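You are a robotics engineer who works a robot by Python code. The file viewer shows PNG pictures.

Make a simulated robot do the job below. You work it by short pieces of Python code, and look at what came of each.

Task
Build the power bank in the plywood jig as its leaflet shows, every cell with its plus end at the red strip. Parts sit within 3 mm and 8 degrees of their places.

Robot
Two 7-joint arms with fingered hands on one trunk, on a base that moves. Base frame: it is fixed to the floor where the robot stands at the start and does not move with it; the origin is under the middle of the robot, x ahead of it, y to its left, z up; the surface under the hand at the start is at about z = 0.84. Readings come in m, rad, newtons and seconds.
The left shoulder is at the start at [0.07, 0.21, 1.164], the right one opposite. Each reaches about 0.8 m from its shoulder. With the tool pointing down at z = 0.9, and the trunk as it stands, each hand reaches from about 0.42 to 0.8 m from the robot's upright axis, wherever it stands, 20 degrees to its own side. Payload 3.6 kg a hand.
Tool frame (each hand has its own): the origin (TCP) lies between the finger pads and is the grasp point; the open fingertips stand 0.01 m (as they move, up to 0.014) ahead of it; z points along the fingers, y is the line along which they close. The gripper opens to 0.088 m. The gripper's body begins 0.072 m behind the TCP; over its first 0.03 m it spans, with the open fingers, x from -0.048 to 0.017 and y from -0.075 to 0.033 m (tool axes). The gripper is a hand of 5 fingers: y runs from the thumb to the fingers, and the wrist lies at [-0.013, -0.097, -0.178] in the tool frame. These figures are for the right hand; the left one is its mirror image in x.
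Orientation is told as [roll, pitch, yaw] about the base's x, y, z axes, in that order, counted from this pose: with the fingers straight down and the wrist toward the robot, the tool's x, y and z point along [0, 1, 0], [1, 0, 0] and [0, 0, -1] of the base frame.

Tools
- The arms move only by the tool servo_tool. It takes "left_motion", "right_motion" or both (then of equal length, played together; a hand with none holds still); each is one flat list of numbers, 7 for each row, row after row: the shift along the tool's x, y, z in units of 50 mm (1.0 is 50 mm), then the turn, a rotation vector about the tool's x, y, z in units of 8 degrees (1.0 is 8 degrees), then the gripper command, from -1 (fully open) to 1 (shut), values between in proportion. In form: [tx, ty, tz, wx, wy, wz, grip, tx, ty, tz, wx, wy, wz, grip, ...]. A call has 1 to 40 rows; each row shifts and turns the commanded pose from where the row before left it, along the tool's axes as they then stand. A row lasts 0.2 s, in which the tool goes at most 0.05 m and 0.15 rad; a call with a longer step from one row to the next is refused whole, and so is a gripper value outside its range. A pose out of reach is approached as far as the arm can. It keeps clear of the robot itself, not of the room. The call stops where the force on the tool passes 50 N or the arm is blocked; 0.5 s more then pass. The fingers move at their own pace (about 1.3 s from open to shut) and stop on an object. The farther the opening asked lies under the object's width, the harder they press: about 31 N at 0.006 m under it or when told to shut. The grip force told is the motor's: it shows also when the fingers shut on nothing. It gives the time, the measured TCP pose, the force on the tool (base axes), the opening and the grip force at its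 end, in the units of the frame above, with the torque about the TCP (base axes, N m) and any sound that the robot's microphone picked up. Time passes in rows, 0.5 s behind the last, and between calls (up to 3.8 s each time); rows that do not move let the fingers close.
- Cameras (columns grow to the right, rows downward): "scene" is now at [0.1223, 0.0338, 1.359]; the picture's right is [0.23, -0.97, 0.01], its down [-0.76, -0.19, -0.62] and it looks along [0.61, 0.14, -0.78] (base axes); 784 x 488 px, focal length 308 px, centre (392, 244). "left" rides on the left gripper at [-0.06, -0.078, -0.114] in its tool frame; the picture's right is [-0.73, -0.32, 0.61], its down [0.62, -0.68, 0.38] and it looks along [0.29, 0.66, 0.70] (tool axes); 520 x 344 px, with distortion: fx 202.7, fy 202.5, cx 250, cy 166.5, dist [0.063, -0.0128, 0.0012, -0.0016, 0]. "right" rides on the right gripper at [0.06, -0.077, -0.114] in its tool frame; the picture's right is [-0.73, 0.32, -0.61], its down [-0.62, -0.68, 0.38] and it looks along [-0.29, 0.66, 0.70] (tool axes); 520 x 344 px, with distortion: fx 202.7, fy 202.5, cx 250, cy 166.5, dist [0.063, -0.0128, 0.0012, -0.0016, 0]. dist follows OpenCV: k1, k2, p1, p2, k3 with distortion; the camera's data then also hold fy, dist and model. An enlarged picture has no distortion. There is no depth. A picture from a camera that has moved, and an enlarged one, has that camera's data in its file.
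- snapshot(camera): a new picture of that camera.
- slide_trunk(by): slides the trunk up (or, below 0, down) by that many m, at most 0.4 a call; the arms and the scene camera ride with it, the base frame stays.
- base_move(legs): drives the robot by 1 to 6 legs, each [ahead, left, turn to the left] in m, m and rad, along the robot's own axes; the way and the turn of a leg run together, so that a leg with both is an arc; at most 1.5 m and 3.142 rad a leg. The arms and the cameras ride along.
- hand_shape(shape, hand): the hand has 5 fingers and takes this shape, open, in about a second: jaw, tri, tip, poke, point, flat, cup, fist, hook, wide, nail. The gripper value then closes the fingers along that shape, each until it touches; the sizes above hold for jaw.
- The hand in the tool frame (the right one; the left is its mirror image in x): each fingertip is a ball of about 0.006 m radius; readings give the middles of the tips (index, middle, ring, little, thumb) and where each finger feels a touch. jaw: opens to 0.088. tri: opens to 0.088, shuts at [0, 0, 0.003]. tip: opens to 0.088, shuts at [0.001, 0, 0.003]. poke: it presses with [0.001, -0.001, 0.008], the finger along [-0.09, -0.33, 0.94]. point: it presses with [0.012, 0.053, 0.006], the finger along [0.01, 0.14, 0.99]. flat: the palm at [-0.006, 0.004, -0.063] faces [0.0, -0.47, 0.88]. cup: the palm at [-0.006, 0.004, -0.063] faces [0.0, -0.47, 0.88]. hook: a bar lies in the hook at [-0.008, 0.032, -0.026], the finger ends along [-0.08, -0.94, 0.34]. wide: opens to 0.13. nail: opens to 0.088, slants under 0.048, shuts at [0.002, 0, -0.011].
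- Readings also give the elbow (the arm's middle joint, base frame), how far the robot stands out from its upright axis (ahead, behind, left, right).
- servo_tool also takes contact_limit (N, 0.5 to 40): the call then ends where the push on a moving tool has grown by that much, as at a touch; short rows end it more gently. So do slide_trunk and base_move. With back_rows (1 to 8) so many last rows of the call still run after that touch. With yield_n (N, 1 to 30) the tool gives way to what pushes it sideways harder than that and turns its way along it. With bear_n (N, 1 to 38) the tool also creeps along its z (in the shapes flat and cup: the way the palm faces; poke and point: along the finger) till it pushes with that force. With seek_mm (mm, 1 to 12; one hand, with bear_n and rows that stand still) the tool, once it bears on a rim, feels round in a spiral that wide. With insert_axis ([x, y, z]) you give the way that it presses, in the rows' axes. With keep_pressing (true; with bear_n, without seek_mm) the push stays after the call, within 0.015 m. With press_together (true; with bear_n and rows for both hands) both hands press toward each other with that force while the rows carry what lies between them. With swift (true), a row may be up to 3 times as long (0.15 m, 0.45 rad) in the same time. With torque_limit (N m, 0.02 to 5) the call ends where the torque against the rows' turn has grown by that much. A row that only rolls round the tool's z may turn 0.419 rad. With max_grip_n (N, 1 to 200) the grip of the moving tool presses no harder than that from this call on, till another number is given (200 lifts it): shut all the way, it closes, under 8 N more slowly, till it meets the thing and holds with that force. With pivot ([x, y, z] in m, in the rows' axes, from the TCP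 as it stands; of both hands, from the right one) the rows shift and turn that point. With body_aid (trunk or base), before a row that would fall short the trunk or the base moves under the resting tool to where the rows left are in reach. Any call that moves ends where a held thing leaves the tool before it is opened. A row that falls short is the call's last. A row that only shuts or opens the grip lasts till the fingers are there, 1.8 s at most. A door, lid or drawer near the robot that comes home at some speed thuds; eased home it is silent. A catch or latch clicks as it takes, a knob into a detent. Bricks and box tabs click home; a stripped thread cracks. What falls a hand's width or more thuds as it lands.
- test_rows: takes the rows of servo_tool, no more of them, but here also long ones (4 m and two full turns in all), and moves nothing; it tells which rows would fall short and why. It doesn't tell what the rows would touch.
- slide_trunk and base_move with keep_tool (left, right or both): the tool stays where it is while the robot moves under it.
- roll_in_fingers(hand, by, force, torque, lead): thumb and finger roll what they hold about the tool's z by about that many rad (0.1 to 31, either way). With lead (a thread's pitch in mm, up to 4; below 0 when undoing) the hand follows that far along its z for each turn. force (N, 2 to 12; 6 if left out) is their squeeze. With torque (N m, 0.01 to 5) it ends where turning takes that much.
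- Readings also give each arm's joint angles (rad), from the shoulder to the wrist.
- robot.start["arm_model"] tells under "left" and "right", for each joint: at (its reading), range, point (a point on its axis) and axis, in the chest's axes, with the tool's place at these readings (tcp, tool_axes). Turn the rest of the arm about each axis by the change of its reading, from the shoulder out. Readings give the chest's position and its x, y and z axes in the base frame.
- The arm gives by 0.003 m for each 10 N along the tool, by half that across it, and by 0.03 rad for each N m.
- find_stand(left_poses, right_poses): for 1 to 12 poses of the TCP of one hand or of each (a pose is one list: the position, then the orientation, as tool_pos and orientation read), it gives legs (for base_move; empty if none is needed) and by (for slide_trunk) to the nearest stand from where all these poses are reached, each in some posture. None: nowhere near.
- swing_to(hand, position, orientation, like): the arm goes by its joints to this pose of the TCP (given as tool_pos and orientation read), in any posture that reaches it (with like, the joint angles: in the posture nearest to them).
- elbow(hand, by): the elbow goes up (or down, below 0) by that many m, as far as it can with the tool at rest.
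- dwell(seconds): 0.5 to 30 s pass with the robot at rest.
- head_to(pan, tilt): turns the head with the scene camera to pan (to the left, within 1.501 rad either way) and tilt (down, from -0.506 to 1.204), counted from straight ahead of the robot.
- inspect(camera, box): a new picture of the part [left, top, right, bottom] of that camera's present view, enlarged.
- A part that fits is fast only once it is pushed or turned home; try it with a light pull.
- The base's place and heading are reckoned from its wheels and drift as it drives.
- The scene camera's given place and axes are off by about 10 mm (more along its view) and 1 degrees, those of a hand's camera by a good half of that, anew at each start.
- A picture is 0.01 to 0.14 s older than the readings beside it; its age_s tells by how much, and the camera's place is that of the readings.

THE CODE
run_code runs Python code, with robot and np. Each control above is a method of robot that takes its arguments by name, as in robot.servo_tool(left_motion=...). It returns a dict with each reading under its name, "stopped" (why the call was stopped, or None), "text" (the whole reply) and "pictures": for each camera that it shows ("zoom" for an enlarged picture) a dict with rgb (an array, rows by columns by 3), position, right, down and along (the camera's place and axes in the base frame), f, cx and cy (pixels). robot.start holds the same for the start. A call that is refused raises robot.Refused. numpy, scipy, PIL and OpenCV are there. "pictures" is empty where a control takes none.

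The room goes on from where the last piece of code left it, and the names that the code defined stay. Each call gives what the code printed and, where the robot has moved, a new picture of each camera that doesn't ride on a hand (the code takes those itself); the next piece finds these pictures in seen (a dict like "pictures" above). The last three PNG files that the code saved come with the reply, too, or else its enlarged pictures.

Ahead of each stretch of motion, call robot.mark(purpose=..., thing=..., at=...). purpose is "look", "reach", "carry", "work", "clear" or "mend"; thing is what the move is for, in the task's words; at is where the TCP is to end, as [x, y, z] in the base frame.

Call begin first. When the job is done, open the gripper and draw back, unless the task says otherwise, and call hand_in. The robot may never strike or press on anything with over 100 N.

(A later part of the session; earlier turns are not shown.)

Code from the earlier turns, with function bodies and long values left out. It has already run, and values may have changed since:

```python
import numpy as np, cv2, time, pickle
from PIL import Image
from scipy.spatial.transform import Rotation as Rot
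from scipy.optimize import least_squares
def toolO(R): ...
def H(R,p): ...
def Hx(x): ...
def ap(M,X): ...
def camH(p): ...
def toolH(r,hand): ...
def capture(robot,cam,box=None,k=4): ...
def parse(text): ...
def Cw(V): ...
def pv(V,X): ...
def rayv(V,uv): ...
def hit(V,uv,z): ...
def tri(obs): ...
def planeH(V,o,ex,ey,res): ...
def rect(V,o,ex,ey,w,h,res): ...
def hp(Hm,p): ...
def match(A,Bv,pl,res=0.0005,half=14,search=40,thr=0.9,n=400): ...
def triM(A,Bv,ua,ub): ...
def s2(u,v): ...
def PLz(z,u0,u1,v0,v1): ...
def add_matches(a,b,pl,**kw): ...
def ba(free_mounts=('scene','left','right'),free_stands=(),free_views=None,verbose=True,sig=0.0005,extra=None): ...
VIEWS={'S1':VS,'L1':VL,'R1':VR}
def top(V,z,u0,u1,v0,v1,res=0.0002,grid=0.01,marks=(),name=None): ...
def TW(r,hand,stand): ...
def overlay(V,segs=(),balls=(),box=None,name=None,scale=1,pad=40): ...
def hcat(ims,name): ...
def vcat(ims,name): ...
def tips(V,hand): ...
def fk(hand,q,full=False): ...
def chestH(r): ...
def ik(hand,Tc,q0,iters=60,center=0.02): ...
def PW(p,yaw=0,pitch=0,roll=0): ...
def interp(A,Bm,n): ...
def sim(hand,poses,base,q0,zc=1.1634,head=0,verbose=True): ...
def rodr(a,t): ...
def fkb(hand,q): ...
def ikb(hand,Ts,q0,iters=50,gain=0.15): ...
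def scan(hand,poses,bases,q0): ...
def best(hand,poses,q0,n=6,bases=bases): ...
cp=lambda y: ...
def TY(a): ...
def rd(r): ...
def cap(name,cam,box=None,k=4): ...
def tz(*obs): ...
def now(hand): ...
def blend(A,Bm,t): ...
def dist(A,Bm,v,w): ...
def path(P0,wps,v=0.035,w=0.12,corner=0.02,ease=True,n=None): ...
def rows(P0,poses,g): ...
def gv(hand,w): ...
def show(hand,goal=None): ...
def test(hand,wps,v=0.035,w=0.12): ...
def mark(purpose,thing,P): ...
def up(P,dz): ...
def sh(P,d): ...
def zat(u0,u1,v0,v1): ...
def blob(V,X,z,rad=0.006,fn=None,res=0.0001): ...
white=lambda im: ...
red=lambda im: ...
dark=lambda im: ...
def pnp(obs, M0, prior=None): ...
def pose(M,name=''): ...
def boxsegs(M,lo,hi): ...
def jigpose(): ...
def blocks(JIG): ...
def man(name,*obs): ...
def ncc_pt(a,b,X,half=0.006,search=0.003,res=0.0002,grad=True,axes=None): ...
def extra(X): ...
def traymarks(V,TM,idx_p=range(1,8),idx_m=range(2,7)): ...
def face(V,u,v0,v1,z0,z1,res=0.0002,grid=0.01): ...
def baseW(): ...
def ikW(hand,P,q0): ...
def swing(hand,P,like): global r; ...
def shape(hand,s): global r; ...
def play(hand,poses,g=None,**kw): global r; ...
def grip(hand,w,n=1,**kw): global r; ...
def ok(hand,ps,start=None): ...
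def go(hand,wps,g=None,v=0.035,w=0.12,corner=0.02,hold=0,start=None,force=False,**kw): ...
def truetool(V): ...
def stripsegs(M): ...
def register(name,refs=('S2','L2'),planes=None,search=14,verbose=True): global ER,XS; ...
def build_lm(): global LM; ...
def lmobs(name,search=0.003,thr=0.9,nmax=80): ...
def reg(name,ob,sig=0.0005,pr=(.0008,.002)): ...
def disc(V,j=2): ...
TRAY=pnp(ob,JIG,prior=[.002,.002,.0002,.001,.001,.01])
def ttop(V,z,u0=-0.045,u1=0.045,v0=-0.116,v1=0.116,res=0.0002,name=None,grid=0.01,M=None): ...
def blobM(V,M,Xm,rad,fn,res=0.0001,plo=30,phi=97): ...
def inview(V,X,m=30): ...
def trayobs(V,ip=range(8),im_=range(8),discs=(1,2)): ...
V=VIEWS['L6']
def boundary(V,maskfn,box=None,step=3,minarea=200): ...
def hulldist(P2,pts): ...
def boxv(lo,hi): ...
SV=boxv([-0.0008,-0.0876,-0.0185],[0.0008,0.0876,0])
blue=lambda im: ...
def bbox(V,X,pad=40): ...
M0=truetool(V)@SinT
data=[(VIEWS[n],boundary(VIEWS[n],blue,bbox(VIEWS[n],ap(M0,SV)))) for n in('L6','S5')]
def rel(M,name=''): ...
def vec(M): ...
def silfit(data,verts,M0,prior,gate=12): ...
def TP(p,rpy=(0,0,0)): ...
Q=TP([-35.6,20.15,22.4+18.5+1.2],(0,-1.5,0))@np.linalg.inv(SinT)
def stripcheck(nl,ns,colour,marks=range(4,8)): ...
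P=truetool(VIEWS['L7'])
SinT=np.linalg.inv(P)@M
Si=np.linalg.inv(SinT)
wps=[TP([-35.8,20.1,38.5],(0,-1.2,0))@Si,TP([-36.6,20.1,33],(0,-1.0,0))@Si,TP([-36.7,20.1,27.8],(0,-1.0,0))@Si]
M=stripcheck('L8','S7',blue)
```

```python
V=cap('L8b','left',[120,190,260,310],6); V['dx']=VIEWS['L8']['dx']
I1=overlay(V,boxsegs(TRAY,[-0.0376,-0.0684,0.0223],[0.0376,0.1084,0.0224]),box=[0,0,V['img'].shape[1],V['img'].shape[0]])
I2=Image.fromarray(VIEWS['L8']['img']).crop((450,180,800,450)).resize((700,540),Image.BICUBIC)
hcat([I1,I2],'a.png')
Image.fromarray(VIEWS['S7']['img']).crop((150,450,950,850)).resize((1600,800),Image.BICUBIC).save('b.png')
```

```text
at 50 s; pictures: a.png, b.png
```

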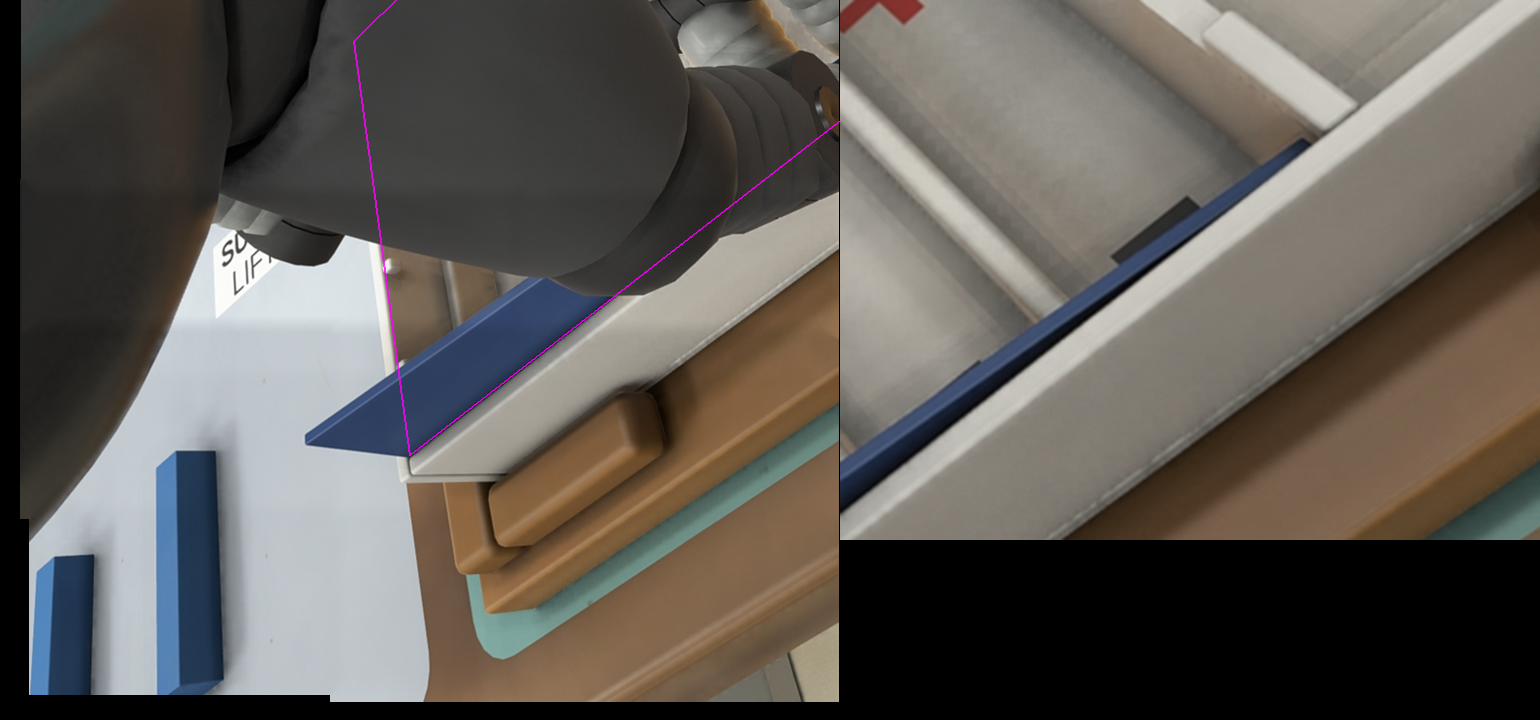

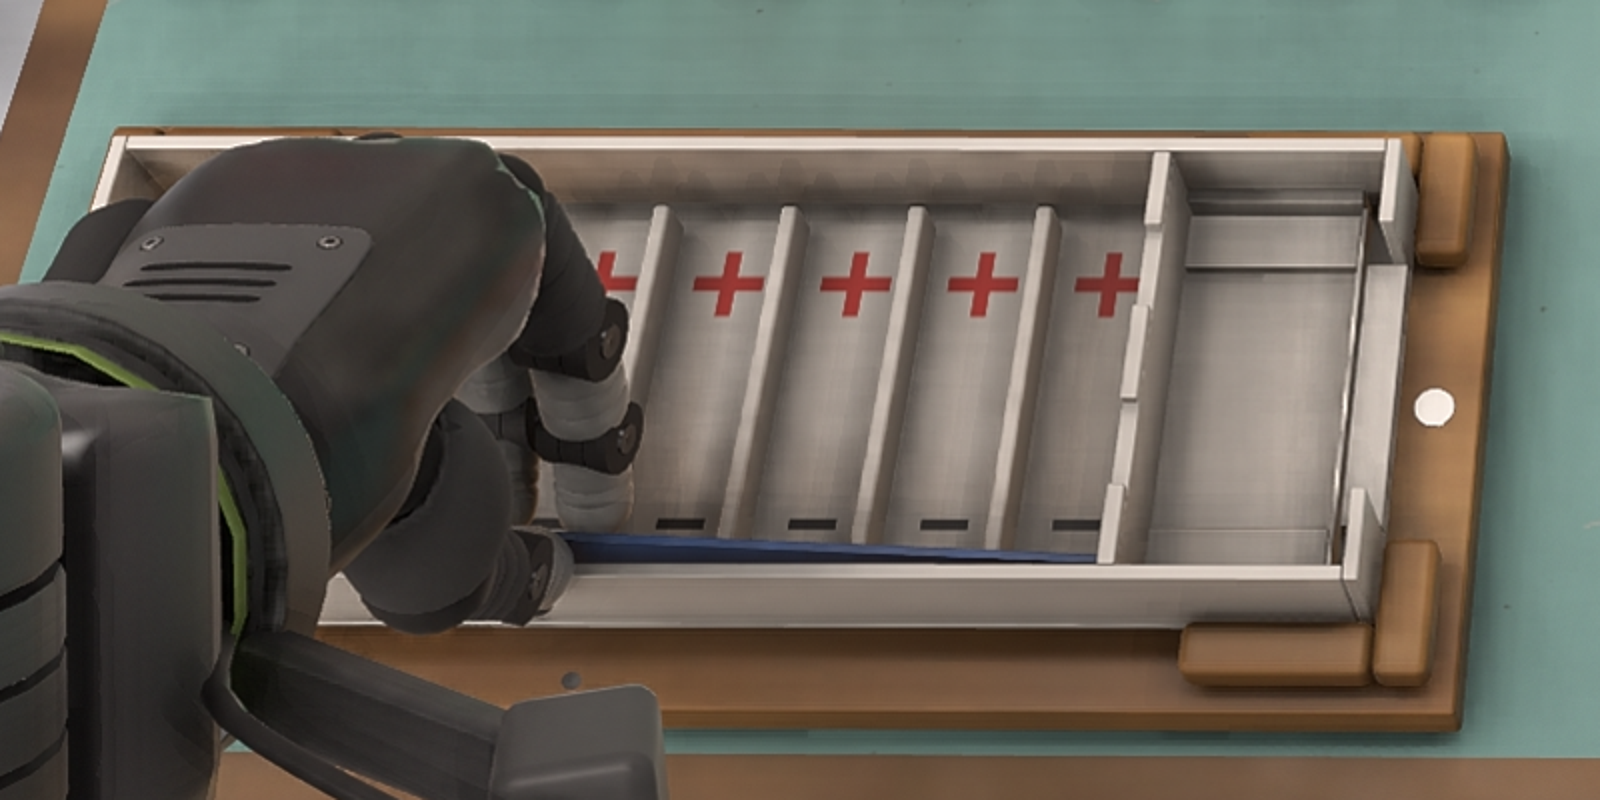

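```python
def rotW(P,axis,deg,c=None):
    c=P[:3,3] if c is None else np.array(c); R=Rot.from_euler(axis,deg,degrees=True).as_matrix()
    return H(R,c-R@c)@P
P=now('left')
A=sh(P,[0.0003,-0.0013,0.0004]); A2=rotW(A,'x',-3.0)
mark('mend','blue strip',A2)
play('left',[A,A,blend(A,A2,0.35),blend(A,A2,0.7),A2],contact_limit=5)
V=cap('L9','left',[120,100,400,310],5)
overlay(V,boxsegs(TRAY,[-0.0376,-0.0684,0.0223],[0.0376,0.1084,0.0224]),box=[0,0,V['img'].shape[1],V['img'].shape[0]],name='a.png')
```

```text
left at [ 311.9 -333.   880.8] rpy [-1.3  1.4  0.6] w 0.0 f 10.1 F [-0.2  2.7  0.2] err [-0.3  0.9  0. ] mm [-0.15  0.2   0.07] deg | stopped: None
    left_touch: [[-0.0069, 0.0017, 0.003], [0.007, 0.0016, 0.0037], -, -, [0.0002, -0.0016, 0.0018]]
    left joints allow a turn about the tool's z of: [0.698, -0.349]
at 52 s; pictures: scene, a.png
```

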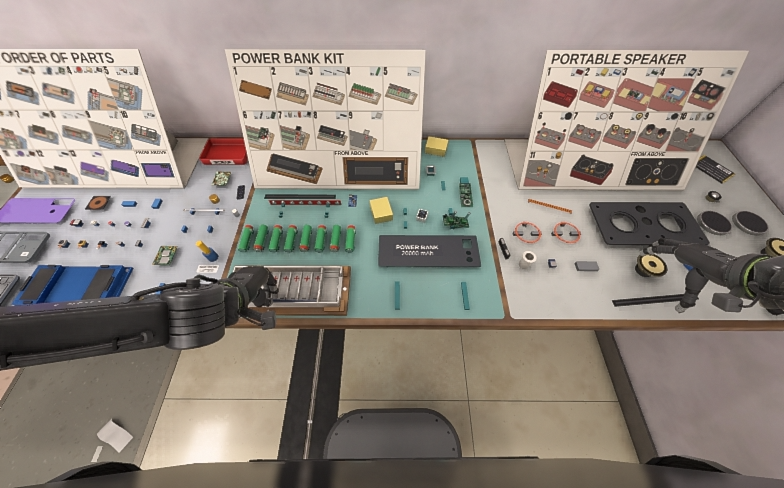

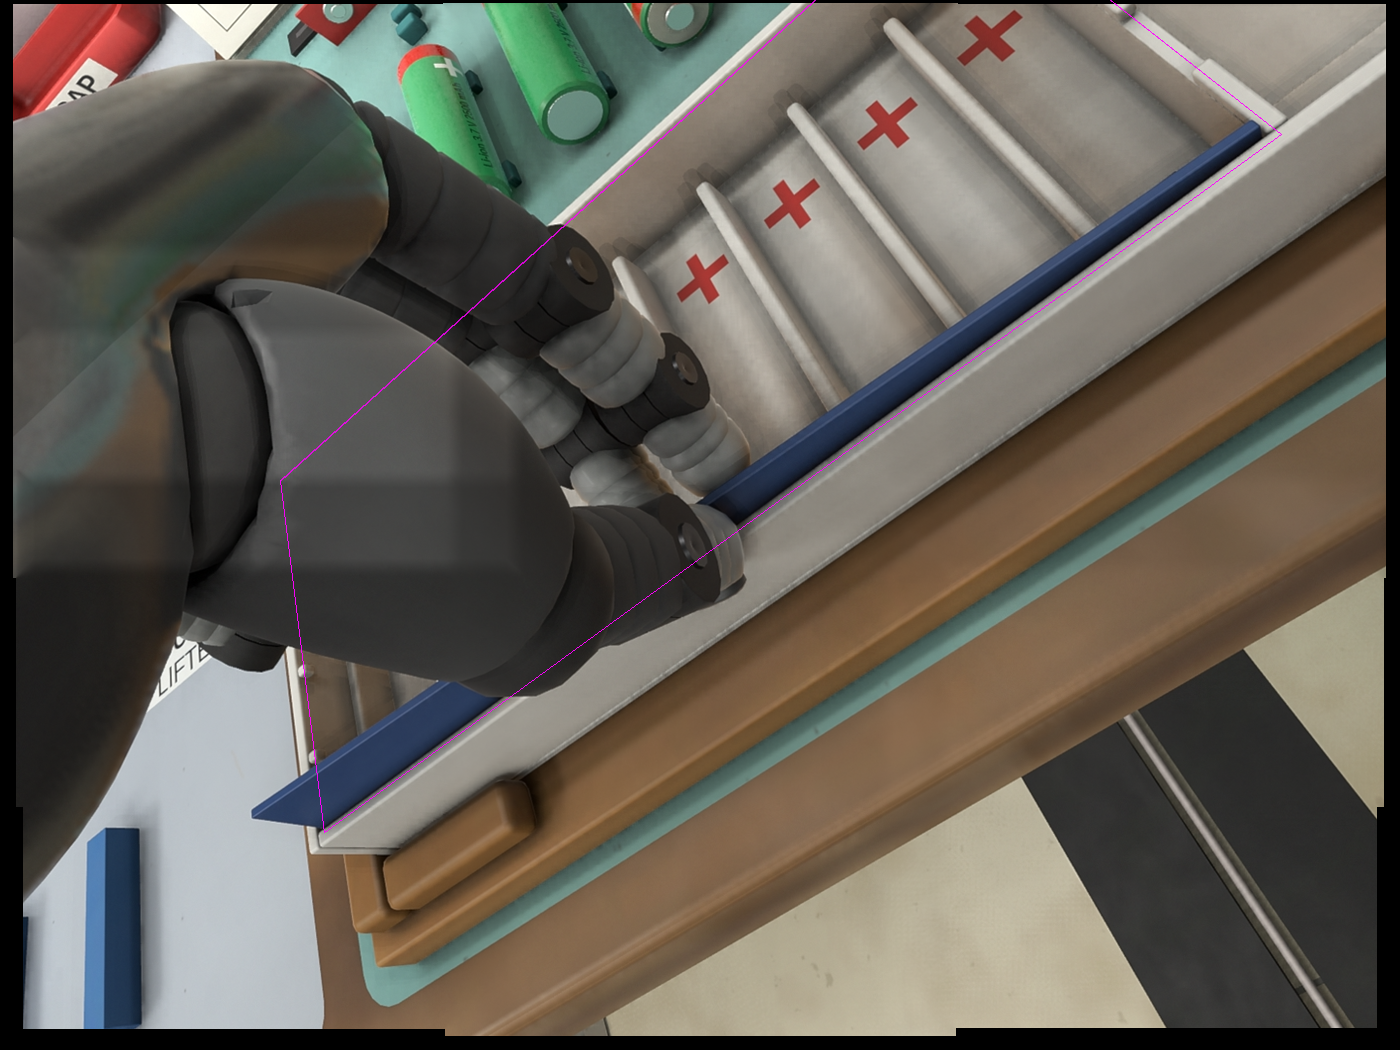

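```python
P=now('left')
mark('clear','blue strip',up(P,0.03))
play('left',[sh(P,[-0.0003,0.0007,0])])
grip('left',0.009)
V=cap('L10','left',[120,100,400,310],5)
overlay(V,boxsegs(TRAY,[-0.0376,-0.0684,0.0223],[0.0376,0.1084,0.0224]),box=[0,0,V['img'].shape[1],V['img'].shape[0]],name='a.png')
```

```text
left at [ 311.9 -333.   880.8] rpy [-1.3  1.4  0.5] w 0.0 f 10.0 F [0.6 3.5 0.4] err [ 0.3 -0.7  0. ] mm [-0.06 -0.06 -0.06] deg | stopped: None
    left_touch: [[-0.0058, 0.001, 0.0033], [0.0069, 0.0016, 0.0022], -, -, [-0.0006, -0.0008, 0.0022]]
    left joints allow a turn about the tool's z of: [0.698, -0.349]
left at [ 312.  -332.2  880.2] rpy [-1.3  1.4  0.7] w 7.6 f 0.0 F [0.7 0.6 0.1] | stopped: None
    left joints allow a turn about the tool's z of: [0.698, -0.349]
    tips [[-6.8, 10.1, 3.4], [6.9, 10.1, 4.5], [21.3, -6.2, -46.9], [31.6, -7.2, -54.4], [0.7, -11.1, 3.2]]
at 53 s; pictures: scene, a.png
```

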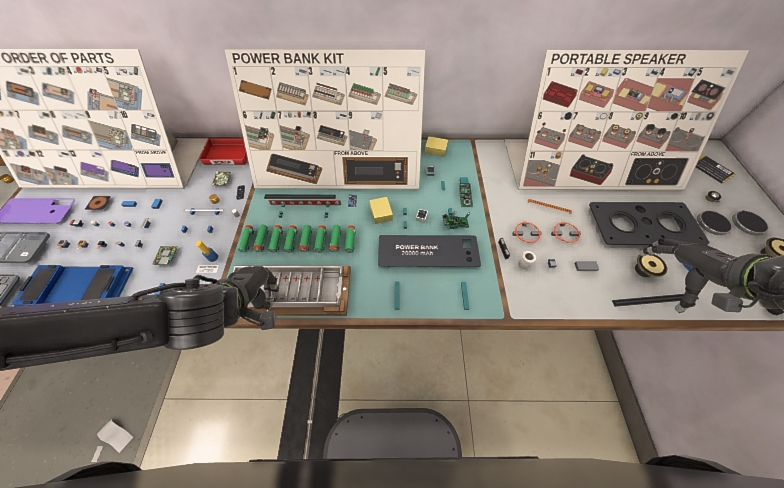

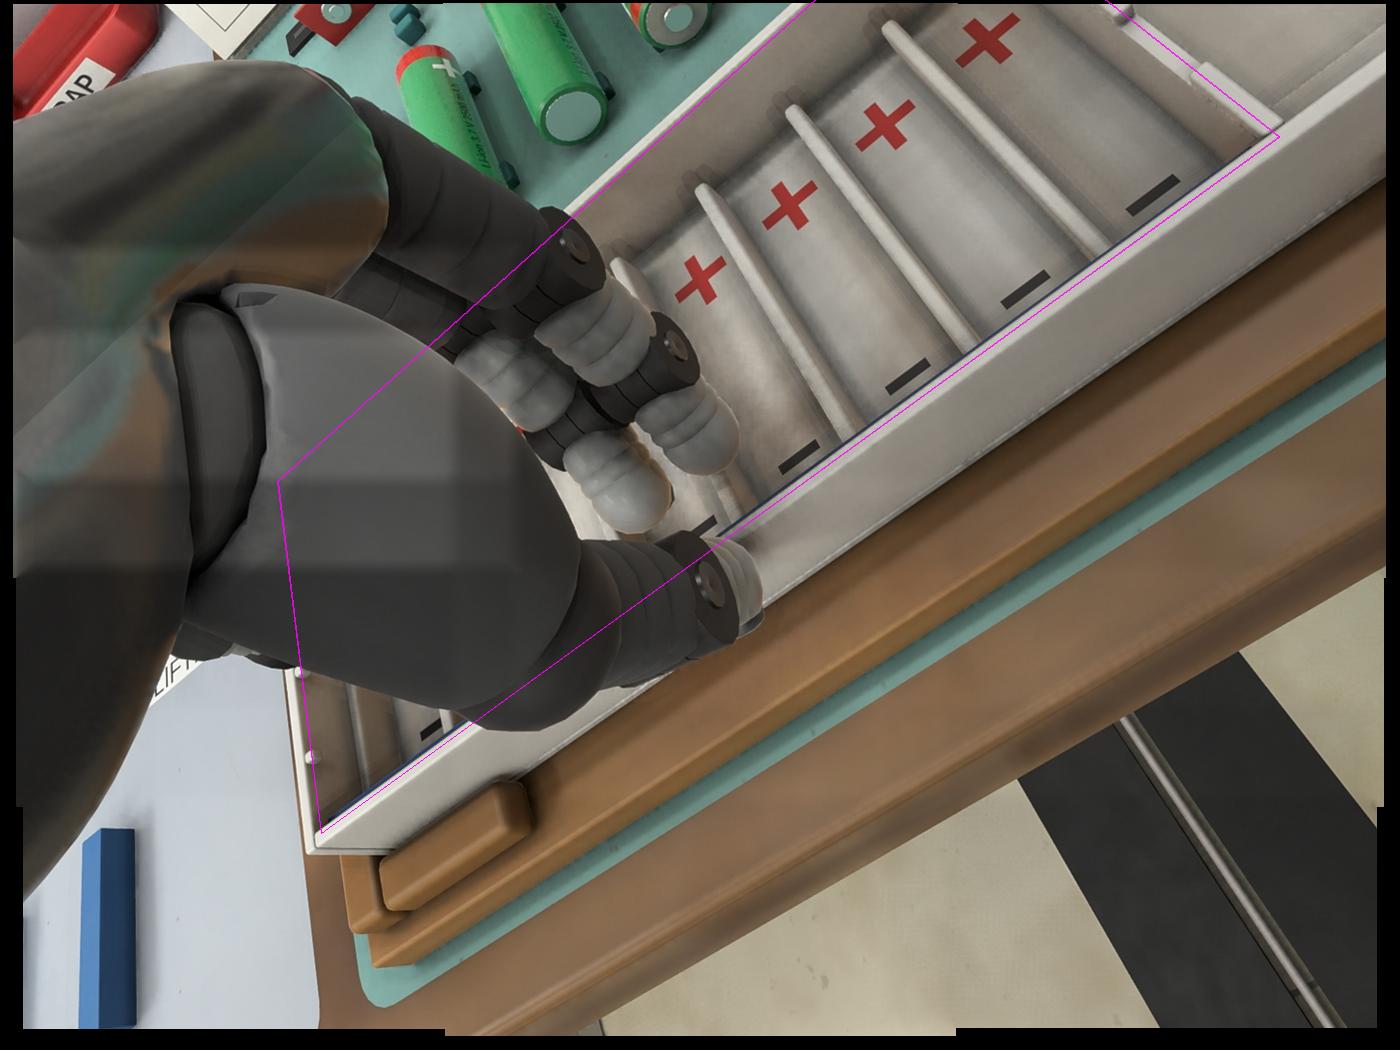

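```python
P=now('left')
G=PW([0.5763,-0.3522,0.8603],0)
mark('reach','red strip',G)
go('left',[up(P,0.028),up(G,0.045),G],g=gv('left',0.015),v=0.028,corner=0.02)
grip('left',None,max_grip_n=10)
V=cap('L11','left',[200,80,420,260],5)
RS=H(np.eye(3),[0.5764,-0.3522,0.860])
overlay(V,stripsegs(RS),balls=[(c,0.006) for c in tips(V,'left')],box=[0,0,1100,900],name='a.png')
V=cap('S8','scene',[200,180,400,325],6); reg('S8',lmobs('S8')+[disc(V),disc(V,1)]*4)
ob=[(V,np.linalg.inv(TRAY)[:3]@np.r_[X,1],uv) for X,uv in trayobs(V,range(1,7),range(0,7),())]
TRAY=pnp(ob,TRAY,prior=[.002,.002,.0002,.001,.001,.01]); pose(TRAY,'tray')
ttop(V,0.0224,name='b.png')
```

```text
left at [ 578.4 -352.   861.8] rpy [-0.3 -0.1 -0.1] w 12.8 f 0.1 F [-0.6 -0.2 -0.2] err [2.1 0.2 1.5] mm [-0.34 -0.11 -0.05] deg | stopped: None
    left joints allow a turn about the tool's z of: [0.349, -1.571]
left at [ 578.2 -351.8  861.6] rpy [-0.3 -0.1 -0.1] w 0.6 f 10.0 F [-0.  0.  1.] | stopped: None
    left_touch: [[-0.0061, 0.0013, 0.0036], [0.0079, 0.0012, 0.0024], -, -, [0.0014, -0.0021, 0.0023]]
    left joints allow a turn about the tool's z of: [0.349, -1.571]
    tips [[-7.1, 4.6, 2.4], [7.7, 4.8, 3.2], [20.6, -6.1, -51.2], [31.1, -6.6, -55.9], [1.1, -5.7, 2.3]]
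reg S8 29 mrad med 0.22 max 8.78 dx [-0.2  0.2 -0.1 -0.3 -0.2 -0.5]
pnp rms mrad 0.20 max 0.48
tray [ 348.4 -351.8  850.9] rpy [ 0.    0.   -0.11]
at 58 s; pictures: scene, a.png, b.png
```

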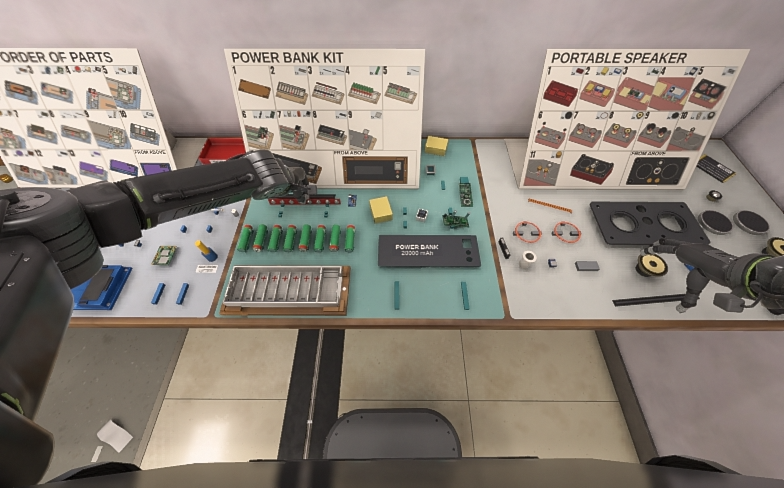

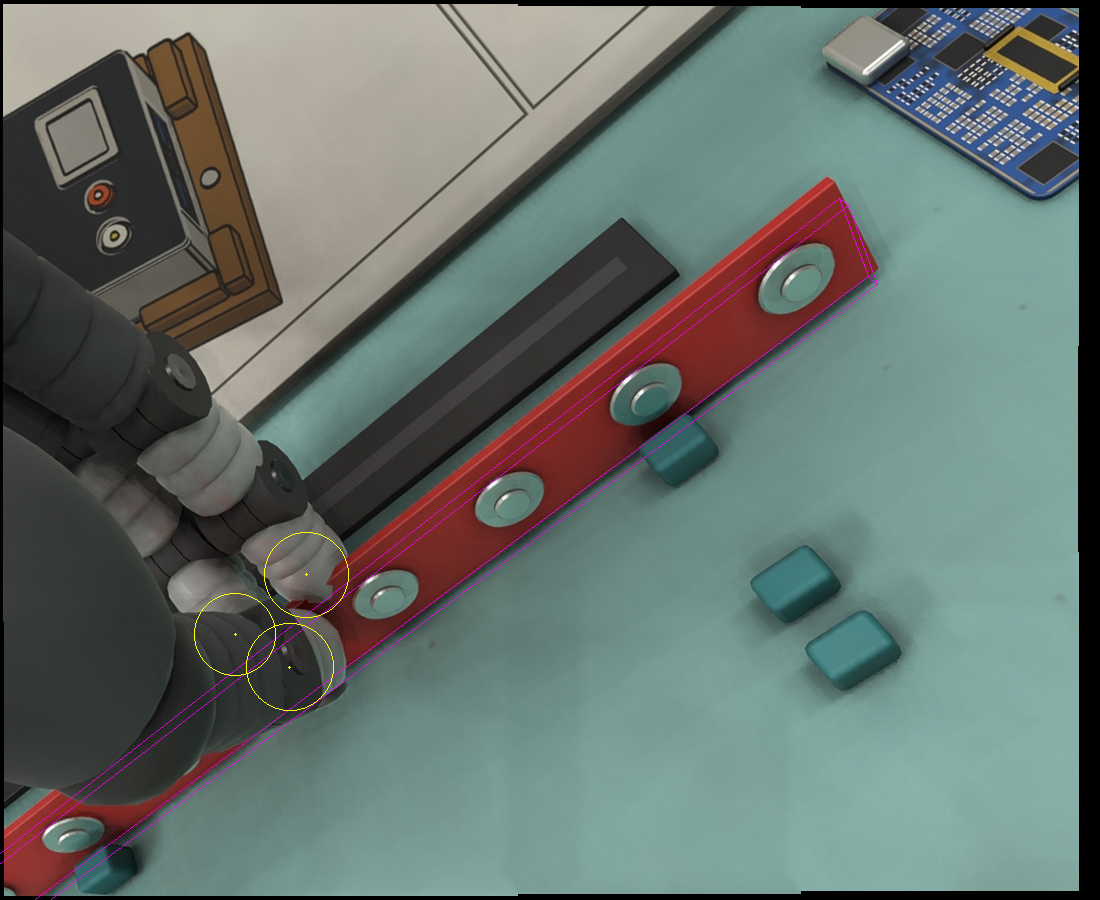

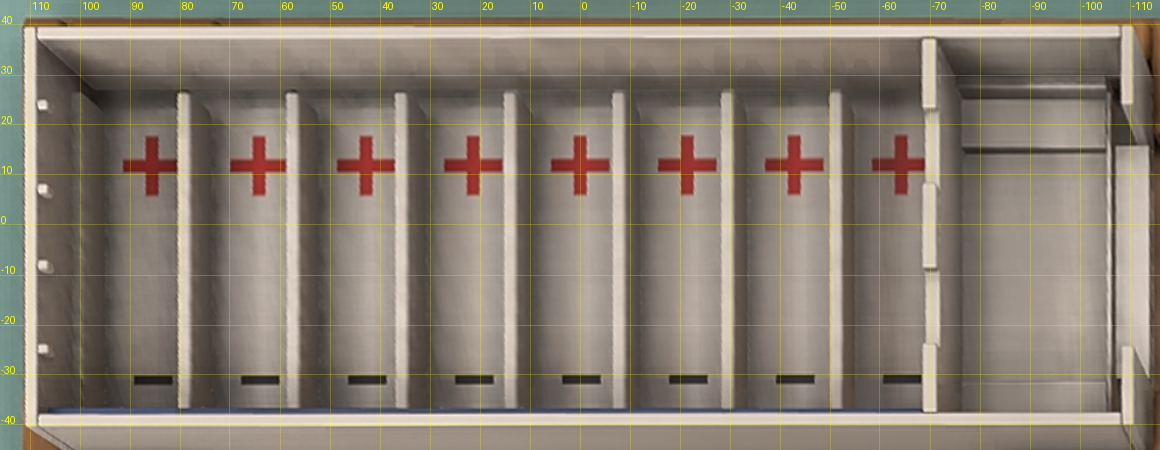

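```python
P=now('left'); SinT=np.linalg.inv(P)@H(Rot.from_euler('y',6,degrees=True).as_matrix(),[0.5782,-0.3522,0.860])
Q=TP([35.2,19.6,22.4+18.5+3.5],(0,1.5,0))@np.linalg.inv(SinT)
mark('carry','red strip',up(Q,-0.015))
go('left',[up(P,0.04),sh(Q,[0.03,0,0.012]),Q],v=0.028,corner=0.02)
redm=lambda im:(im[...,0]>1.55*im[...,1])&(im[...,0]-im[...,1]>30)&(im[...,1]<1.25*im[...,2]+4)
def stripcheck(nl,ns,colour,marks=range(4,8)):
    V=cap(nl,'left',[120,60,480,310],4); cap(ns,'scene',[200,180,400,325],6)
    reg(nl,trayobs(V,(),range(8),(1,2))+lmobs(nl)); reg(ns,lmobs(ns)+[disc(VIEWS[ns])]*5)
    M0=truetool(V)@SinT
    data=[(VIEWS[n],boundary(VIEWS[n],colour,bbox(VIEWS[n],ap(M0,SV)))) for n in(nl,ns)]
    M=silfit(data,SV,M0,[.002,.002,.002,.03,.1,.03]); rel(M,'strip')
    print(np.round(ap(np.linalg.inv(TRAY)@M,SV)*1000,1)[[4,6,5,7]].tolist())
    overlay(VIEWS[nl],stripsegs(M)+boxsegs(TRAY,[-0.0376,-0.0684,0.0223],[0.0376,0.1084,0.0224]),box=[0,0,1440,1000],name='a.png');overlay(VIEWS[ns],stripsegs(M),box=bbox(VIEWS[ns],ap(M,SV),50),scale=2,name='b.png')
    return M
M=stripcheck('L12','S9',redm)
```

```text
left at [ 382.7 -331.9  896.6] rpy [-0.  -4.5 -0.3] w 0.0 f 10.2 F [ 0.4  0.1 -1.1] err [-0.9 -0.  -0.3] mm [ 0.34  0.08 -0.1 ] deg | stopped: None
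    left_touch: [[-0.007, 0.0018, 0.0032], [0.0075, 0.0017, 0.003], -, -, [0.001, -0.0022, 0.0026]]
    left joints allow a turn about the tool's z of: [0.873, -0.524]
reg L12 28 mrad med 0.64 max 2.79 dx [-0.7 -0.1  0.5  0.1 -1.2 -0.7]
reg S9 32 mrad med 0.18 max 0.74 dx [-0.2  0.2 -0.3 -0.3  0.1 -0.6]
silfit pts [439, 187] rms px [0.51, 0.49] sd [0.08 0.09 0.1  1.82 1.89 1.26]
strip in tray [35.2 19.8 45.5] rpy [-0.08 -0.19  1.11]
[[37.7, -67.8, 27.1], [34.3, 107.4, 26.9], [37.7, -67.7, 45.6], [34.3, 107.4, 45.4]]
at 61 s; pictures: scene, a.png, b.png
```

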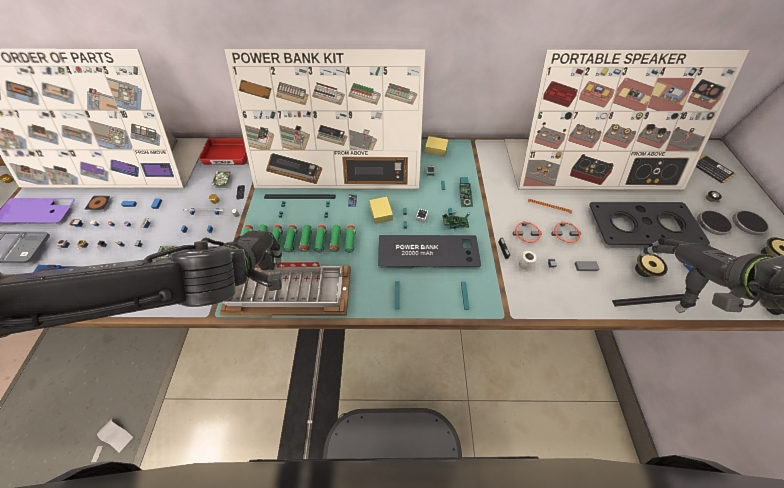

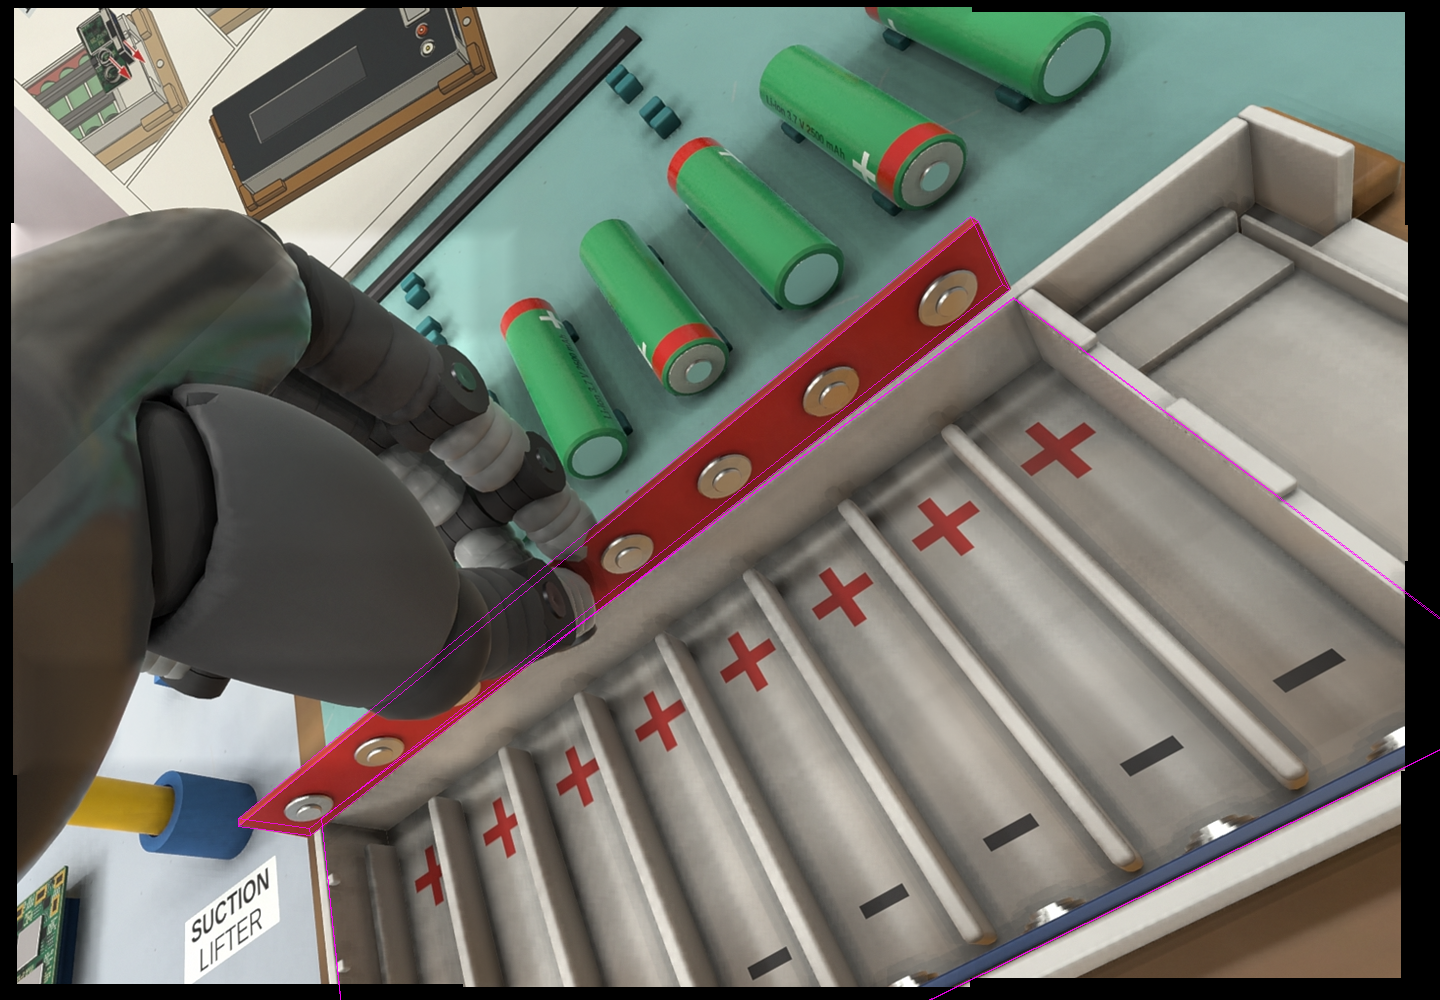

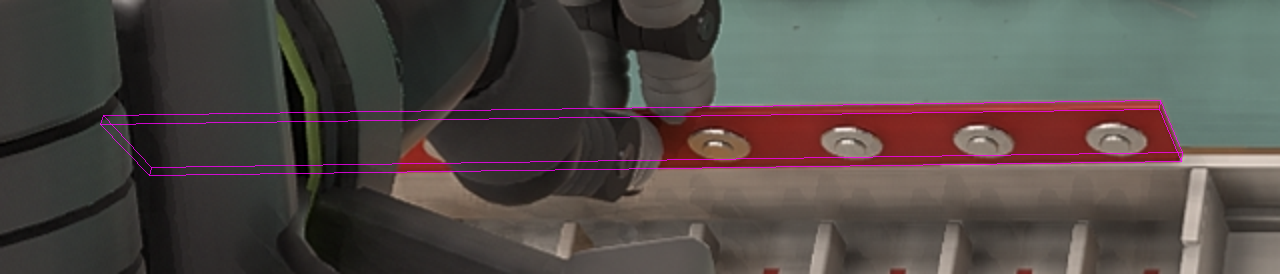

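```python
P=truetool(VIEWS['L12']); SinT=np.linalg.inv(P)@M; pose(SinT,'in tool'); Si=np.linalg.inv(SinT)
ps=[TP(p,a)@Si for p,a in [([35.1,20.1,46],(1.3,0,0.5)),([35.0,20.3,45],(2.5,0.3,0)),([35.0,20.3,42.5],(2.5,0.3,0)),([35.0,20.0,40],(2.5,0.3,0)),([35.2,18.8,39],(2.5,0.3,0)),([35.4,18.7,37],(2.3,0.3,0)),([36.0,19.1,34.5],(1.5,0.5,0)),([36.6,19.5,32],(0.8,0.5,0)),([36.7,19.7,30],(0.4,0.5,0)),([36.7,19.7,28.5],(0.3,0.5,0))]]
play('left',ps,start=P,contact_limit=5)
V=cap('L13','left',[120,100,400,310],5)
overlay(V,boxsegs(TRAY,[-0.0376,-0.0684,0.0223],[0.0376,0.1084,0.0224]),box=[0,0,V['img'].shape[1],V['img'].shape[0]],name='a.png')
```

```text
in tool [-0.8  0.2  0.5] rpy [-179.99   -4.4    88.77]
left at [ 384.2 -332.   880.8] rpy [ 0.6 -3.8 -1.4] w 0.0 f 9.8 F [-1.4  0.3  4.4] err [-0.7 -0.6  0.9] mm [0.2  0.1  0.01] deg | stopped: None
    left_touch: [[-0.0072, 0.001, 0.0027], [0.0057, 0.0019, 0.0053], -, -, [0.0014, -0.0027, 0.0025]]
    left joints allow a turn about the tool's z of: [0.873, -0.524]
at 63 s; pictures: scene, a.png
```

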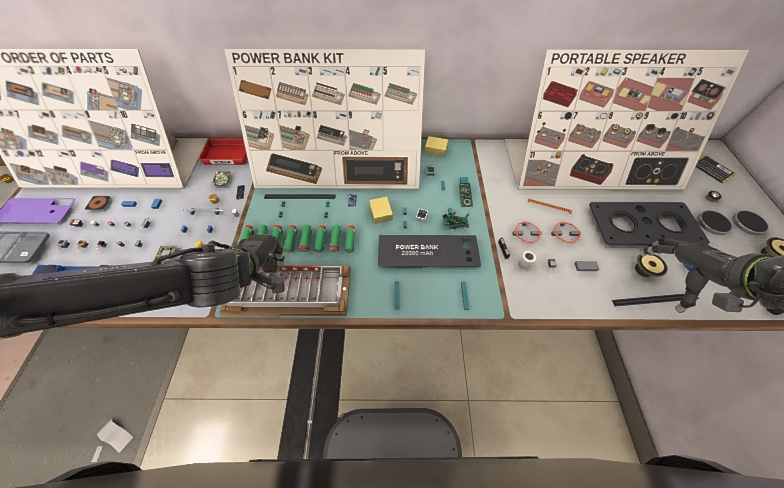

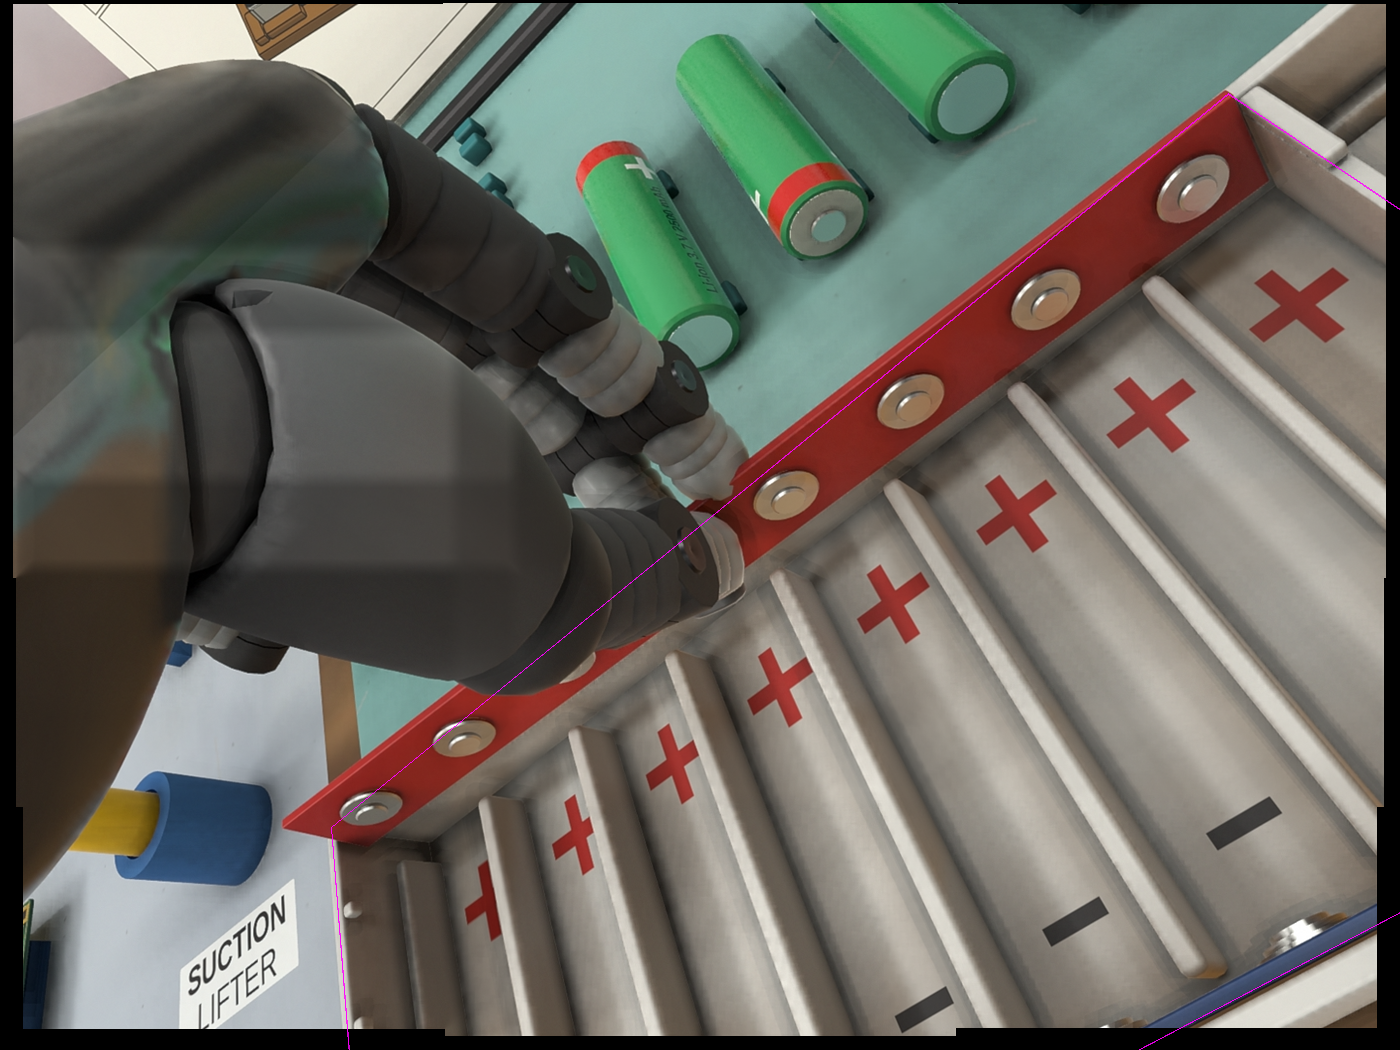

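```python
mark('clear','red strip',now('left'))
grip('left',0.009)
V=cap('L14','left',[120,100,400,310],5)
overlay(V,boxsegs(TRAY,[-0.0376,-0.0684,0.0223],[0.0376,0.1084,0.0224]),box=[0,0,V['img'].shape[1],V['img'].shape[0]],name='a.png')
```

```text
left at [ 383.8 -331.2  879.6] rpy [ 0.6 -3.7 -1.5] w 7.6 f 0.0 F [-0.2  0.2  0.3] | stopped: None
    left joints allow a turn about the tool's z of: [0.873, -0.524]
    tips [[-6.2, 9.8, 4.1], [6.6, 10.9, 3.7], [20.9, -5.7, -47.3], [29.7, -6.8, -52.6], [0.6, -11.2, 3.4]]
at 65 s; pictures: scene, a.png
```

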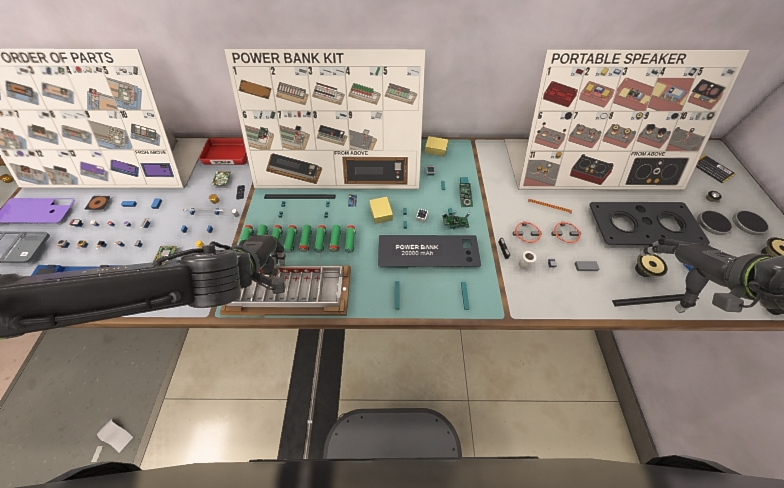

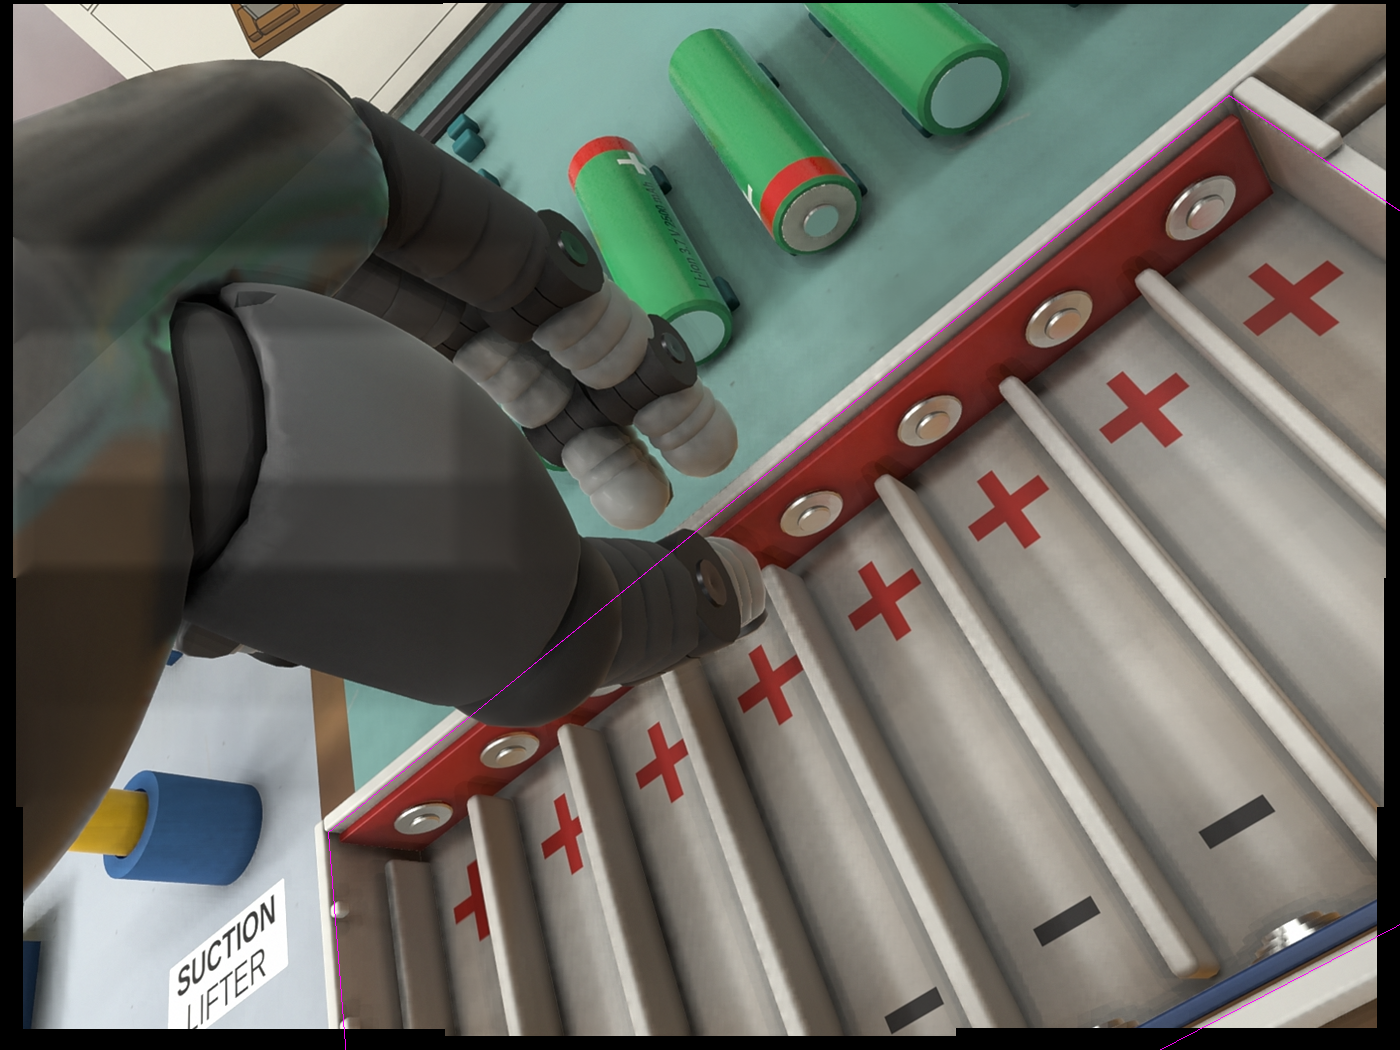

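```python
P=now('left')
def TPW(p,yaw=0,pitch=0,roll=0): return TRAY@PW(np.array(p)/1000,yaw,pitch,roll)
A=TPW([22.0,20,34],0,-2); Bp=TPW([22.0,20,25],0,-2)
mark('work','red strip',TPW([22,20,29]))
play('left',[up(P,0.005),A,blend(A,Bp,0.3),blend(A,Bp,0.55),blend(A,Bp,0.8),Bp],contact_limit=7)
print(np.round(ap(np.linalg.inv(TRAY),now('left')[:3,3])*1000,1))
```

```text
left at [ 370.5 -334.6  879.2] rpy [-0.5 -2.1  0.4] w 7.9 f 0.0 F [-0.5 -0.9  2.3] err [ 0.  -2.8  3.3] mm [-0.52 -0.07  0.44] deg | stopped: stopped in row 6 (left hand): the force on the tool changed by as much as was asked; the commanded pose now lies on the row's line, as far along as the tool got
    left_touch: [[-0.0052, 0.0119, 0.0097], [0.0107, 0.014, 0.0068], -, -, -]
    left joints allow a turn about the tool's z of: [0.873, -0.524]
    heard: snap
    stopped in row 6 (left hand): the force on the tool changed by as much as was asked; the commanded pose now lies on the row's line, as far along as the tool got
[22.  17.2 28.3]
at 67 s; pictures: scene
```

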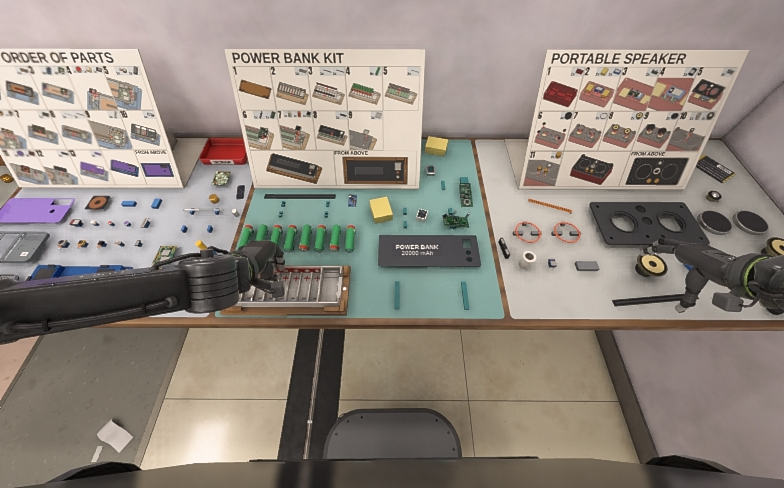

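```python
P=now('left')
A=TPW([-19.7,20,34],0,0); Bp=TPW([-19.7,20,24.5],0,0)
mark('work','blue strip',TPW([-19.7,20,29]))
play('left',[sh(P,[-0.008,0,0.006]),blend(up(P,0.006),A,0.7),A,blend(A,Bp,0.3),blend(A,Bp,0.55),blend(A,Bp,0.8),Bp],contact_limit=7)
print(np.round(ap(np.linalg.inv(TRAY),now('left')[:3,3])*1000,1))
vcat([top(VIEWS[n],0.851,0.43,0.52,-0.49,-0.21,res=0.0002) for n in ('S8','L2')],'a.png')
```

```text
left at [ 329.1 -329.7  875.3] rpy [ 0.1  0.1 -0.2] w 9.4 f 0.0 F [2.1 0.2 1.7] err [ 0.4  2.  -0.1] mm [ 0.11  0.05 -0.12] deg | stopped: None
    left_touch: [-, -, -, -, [-0.0034, -0.015, 0.0051]]
    left joints allow a turn about the tool's z of: [0.873, -0.349]
    heard: snap
[-19.3  22.   24.4]
at 70 s; pictures: scene, a.png
```

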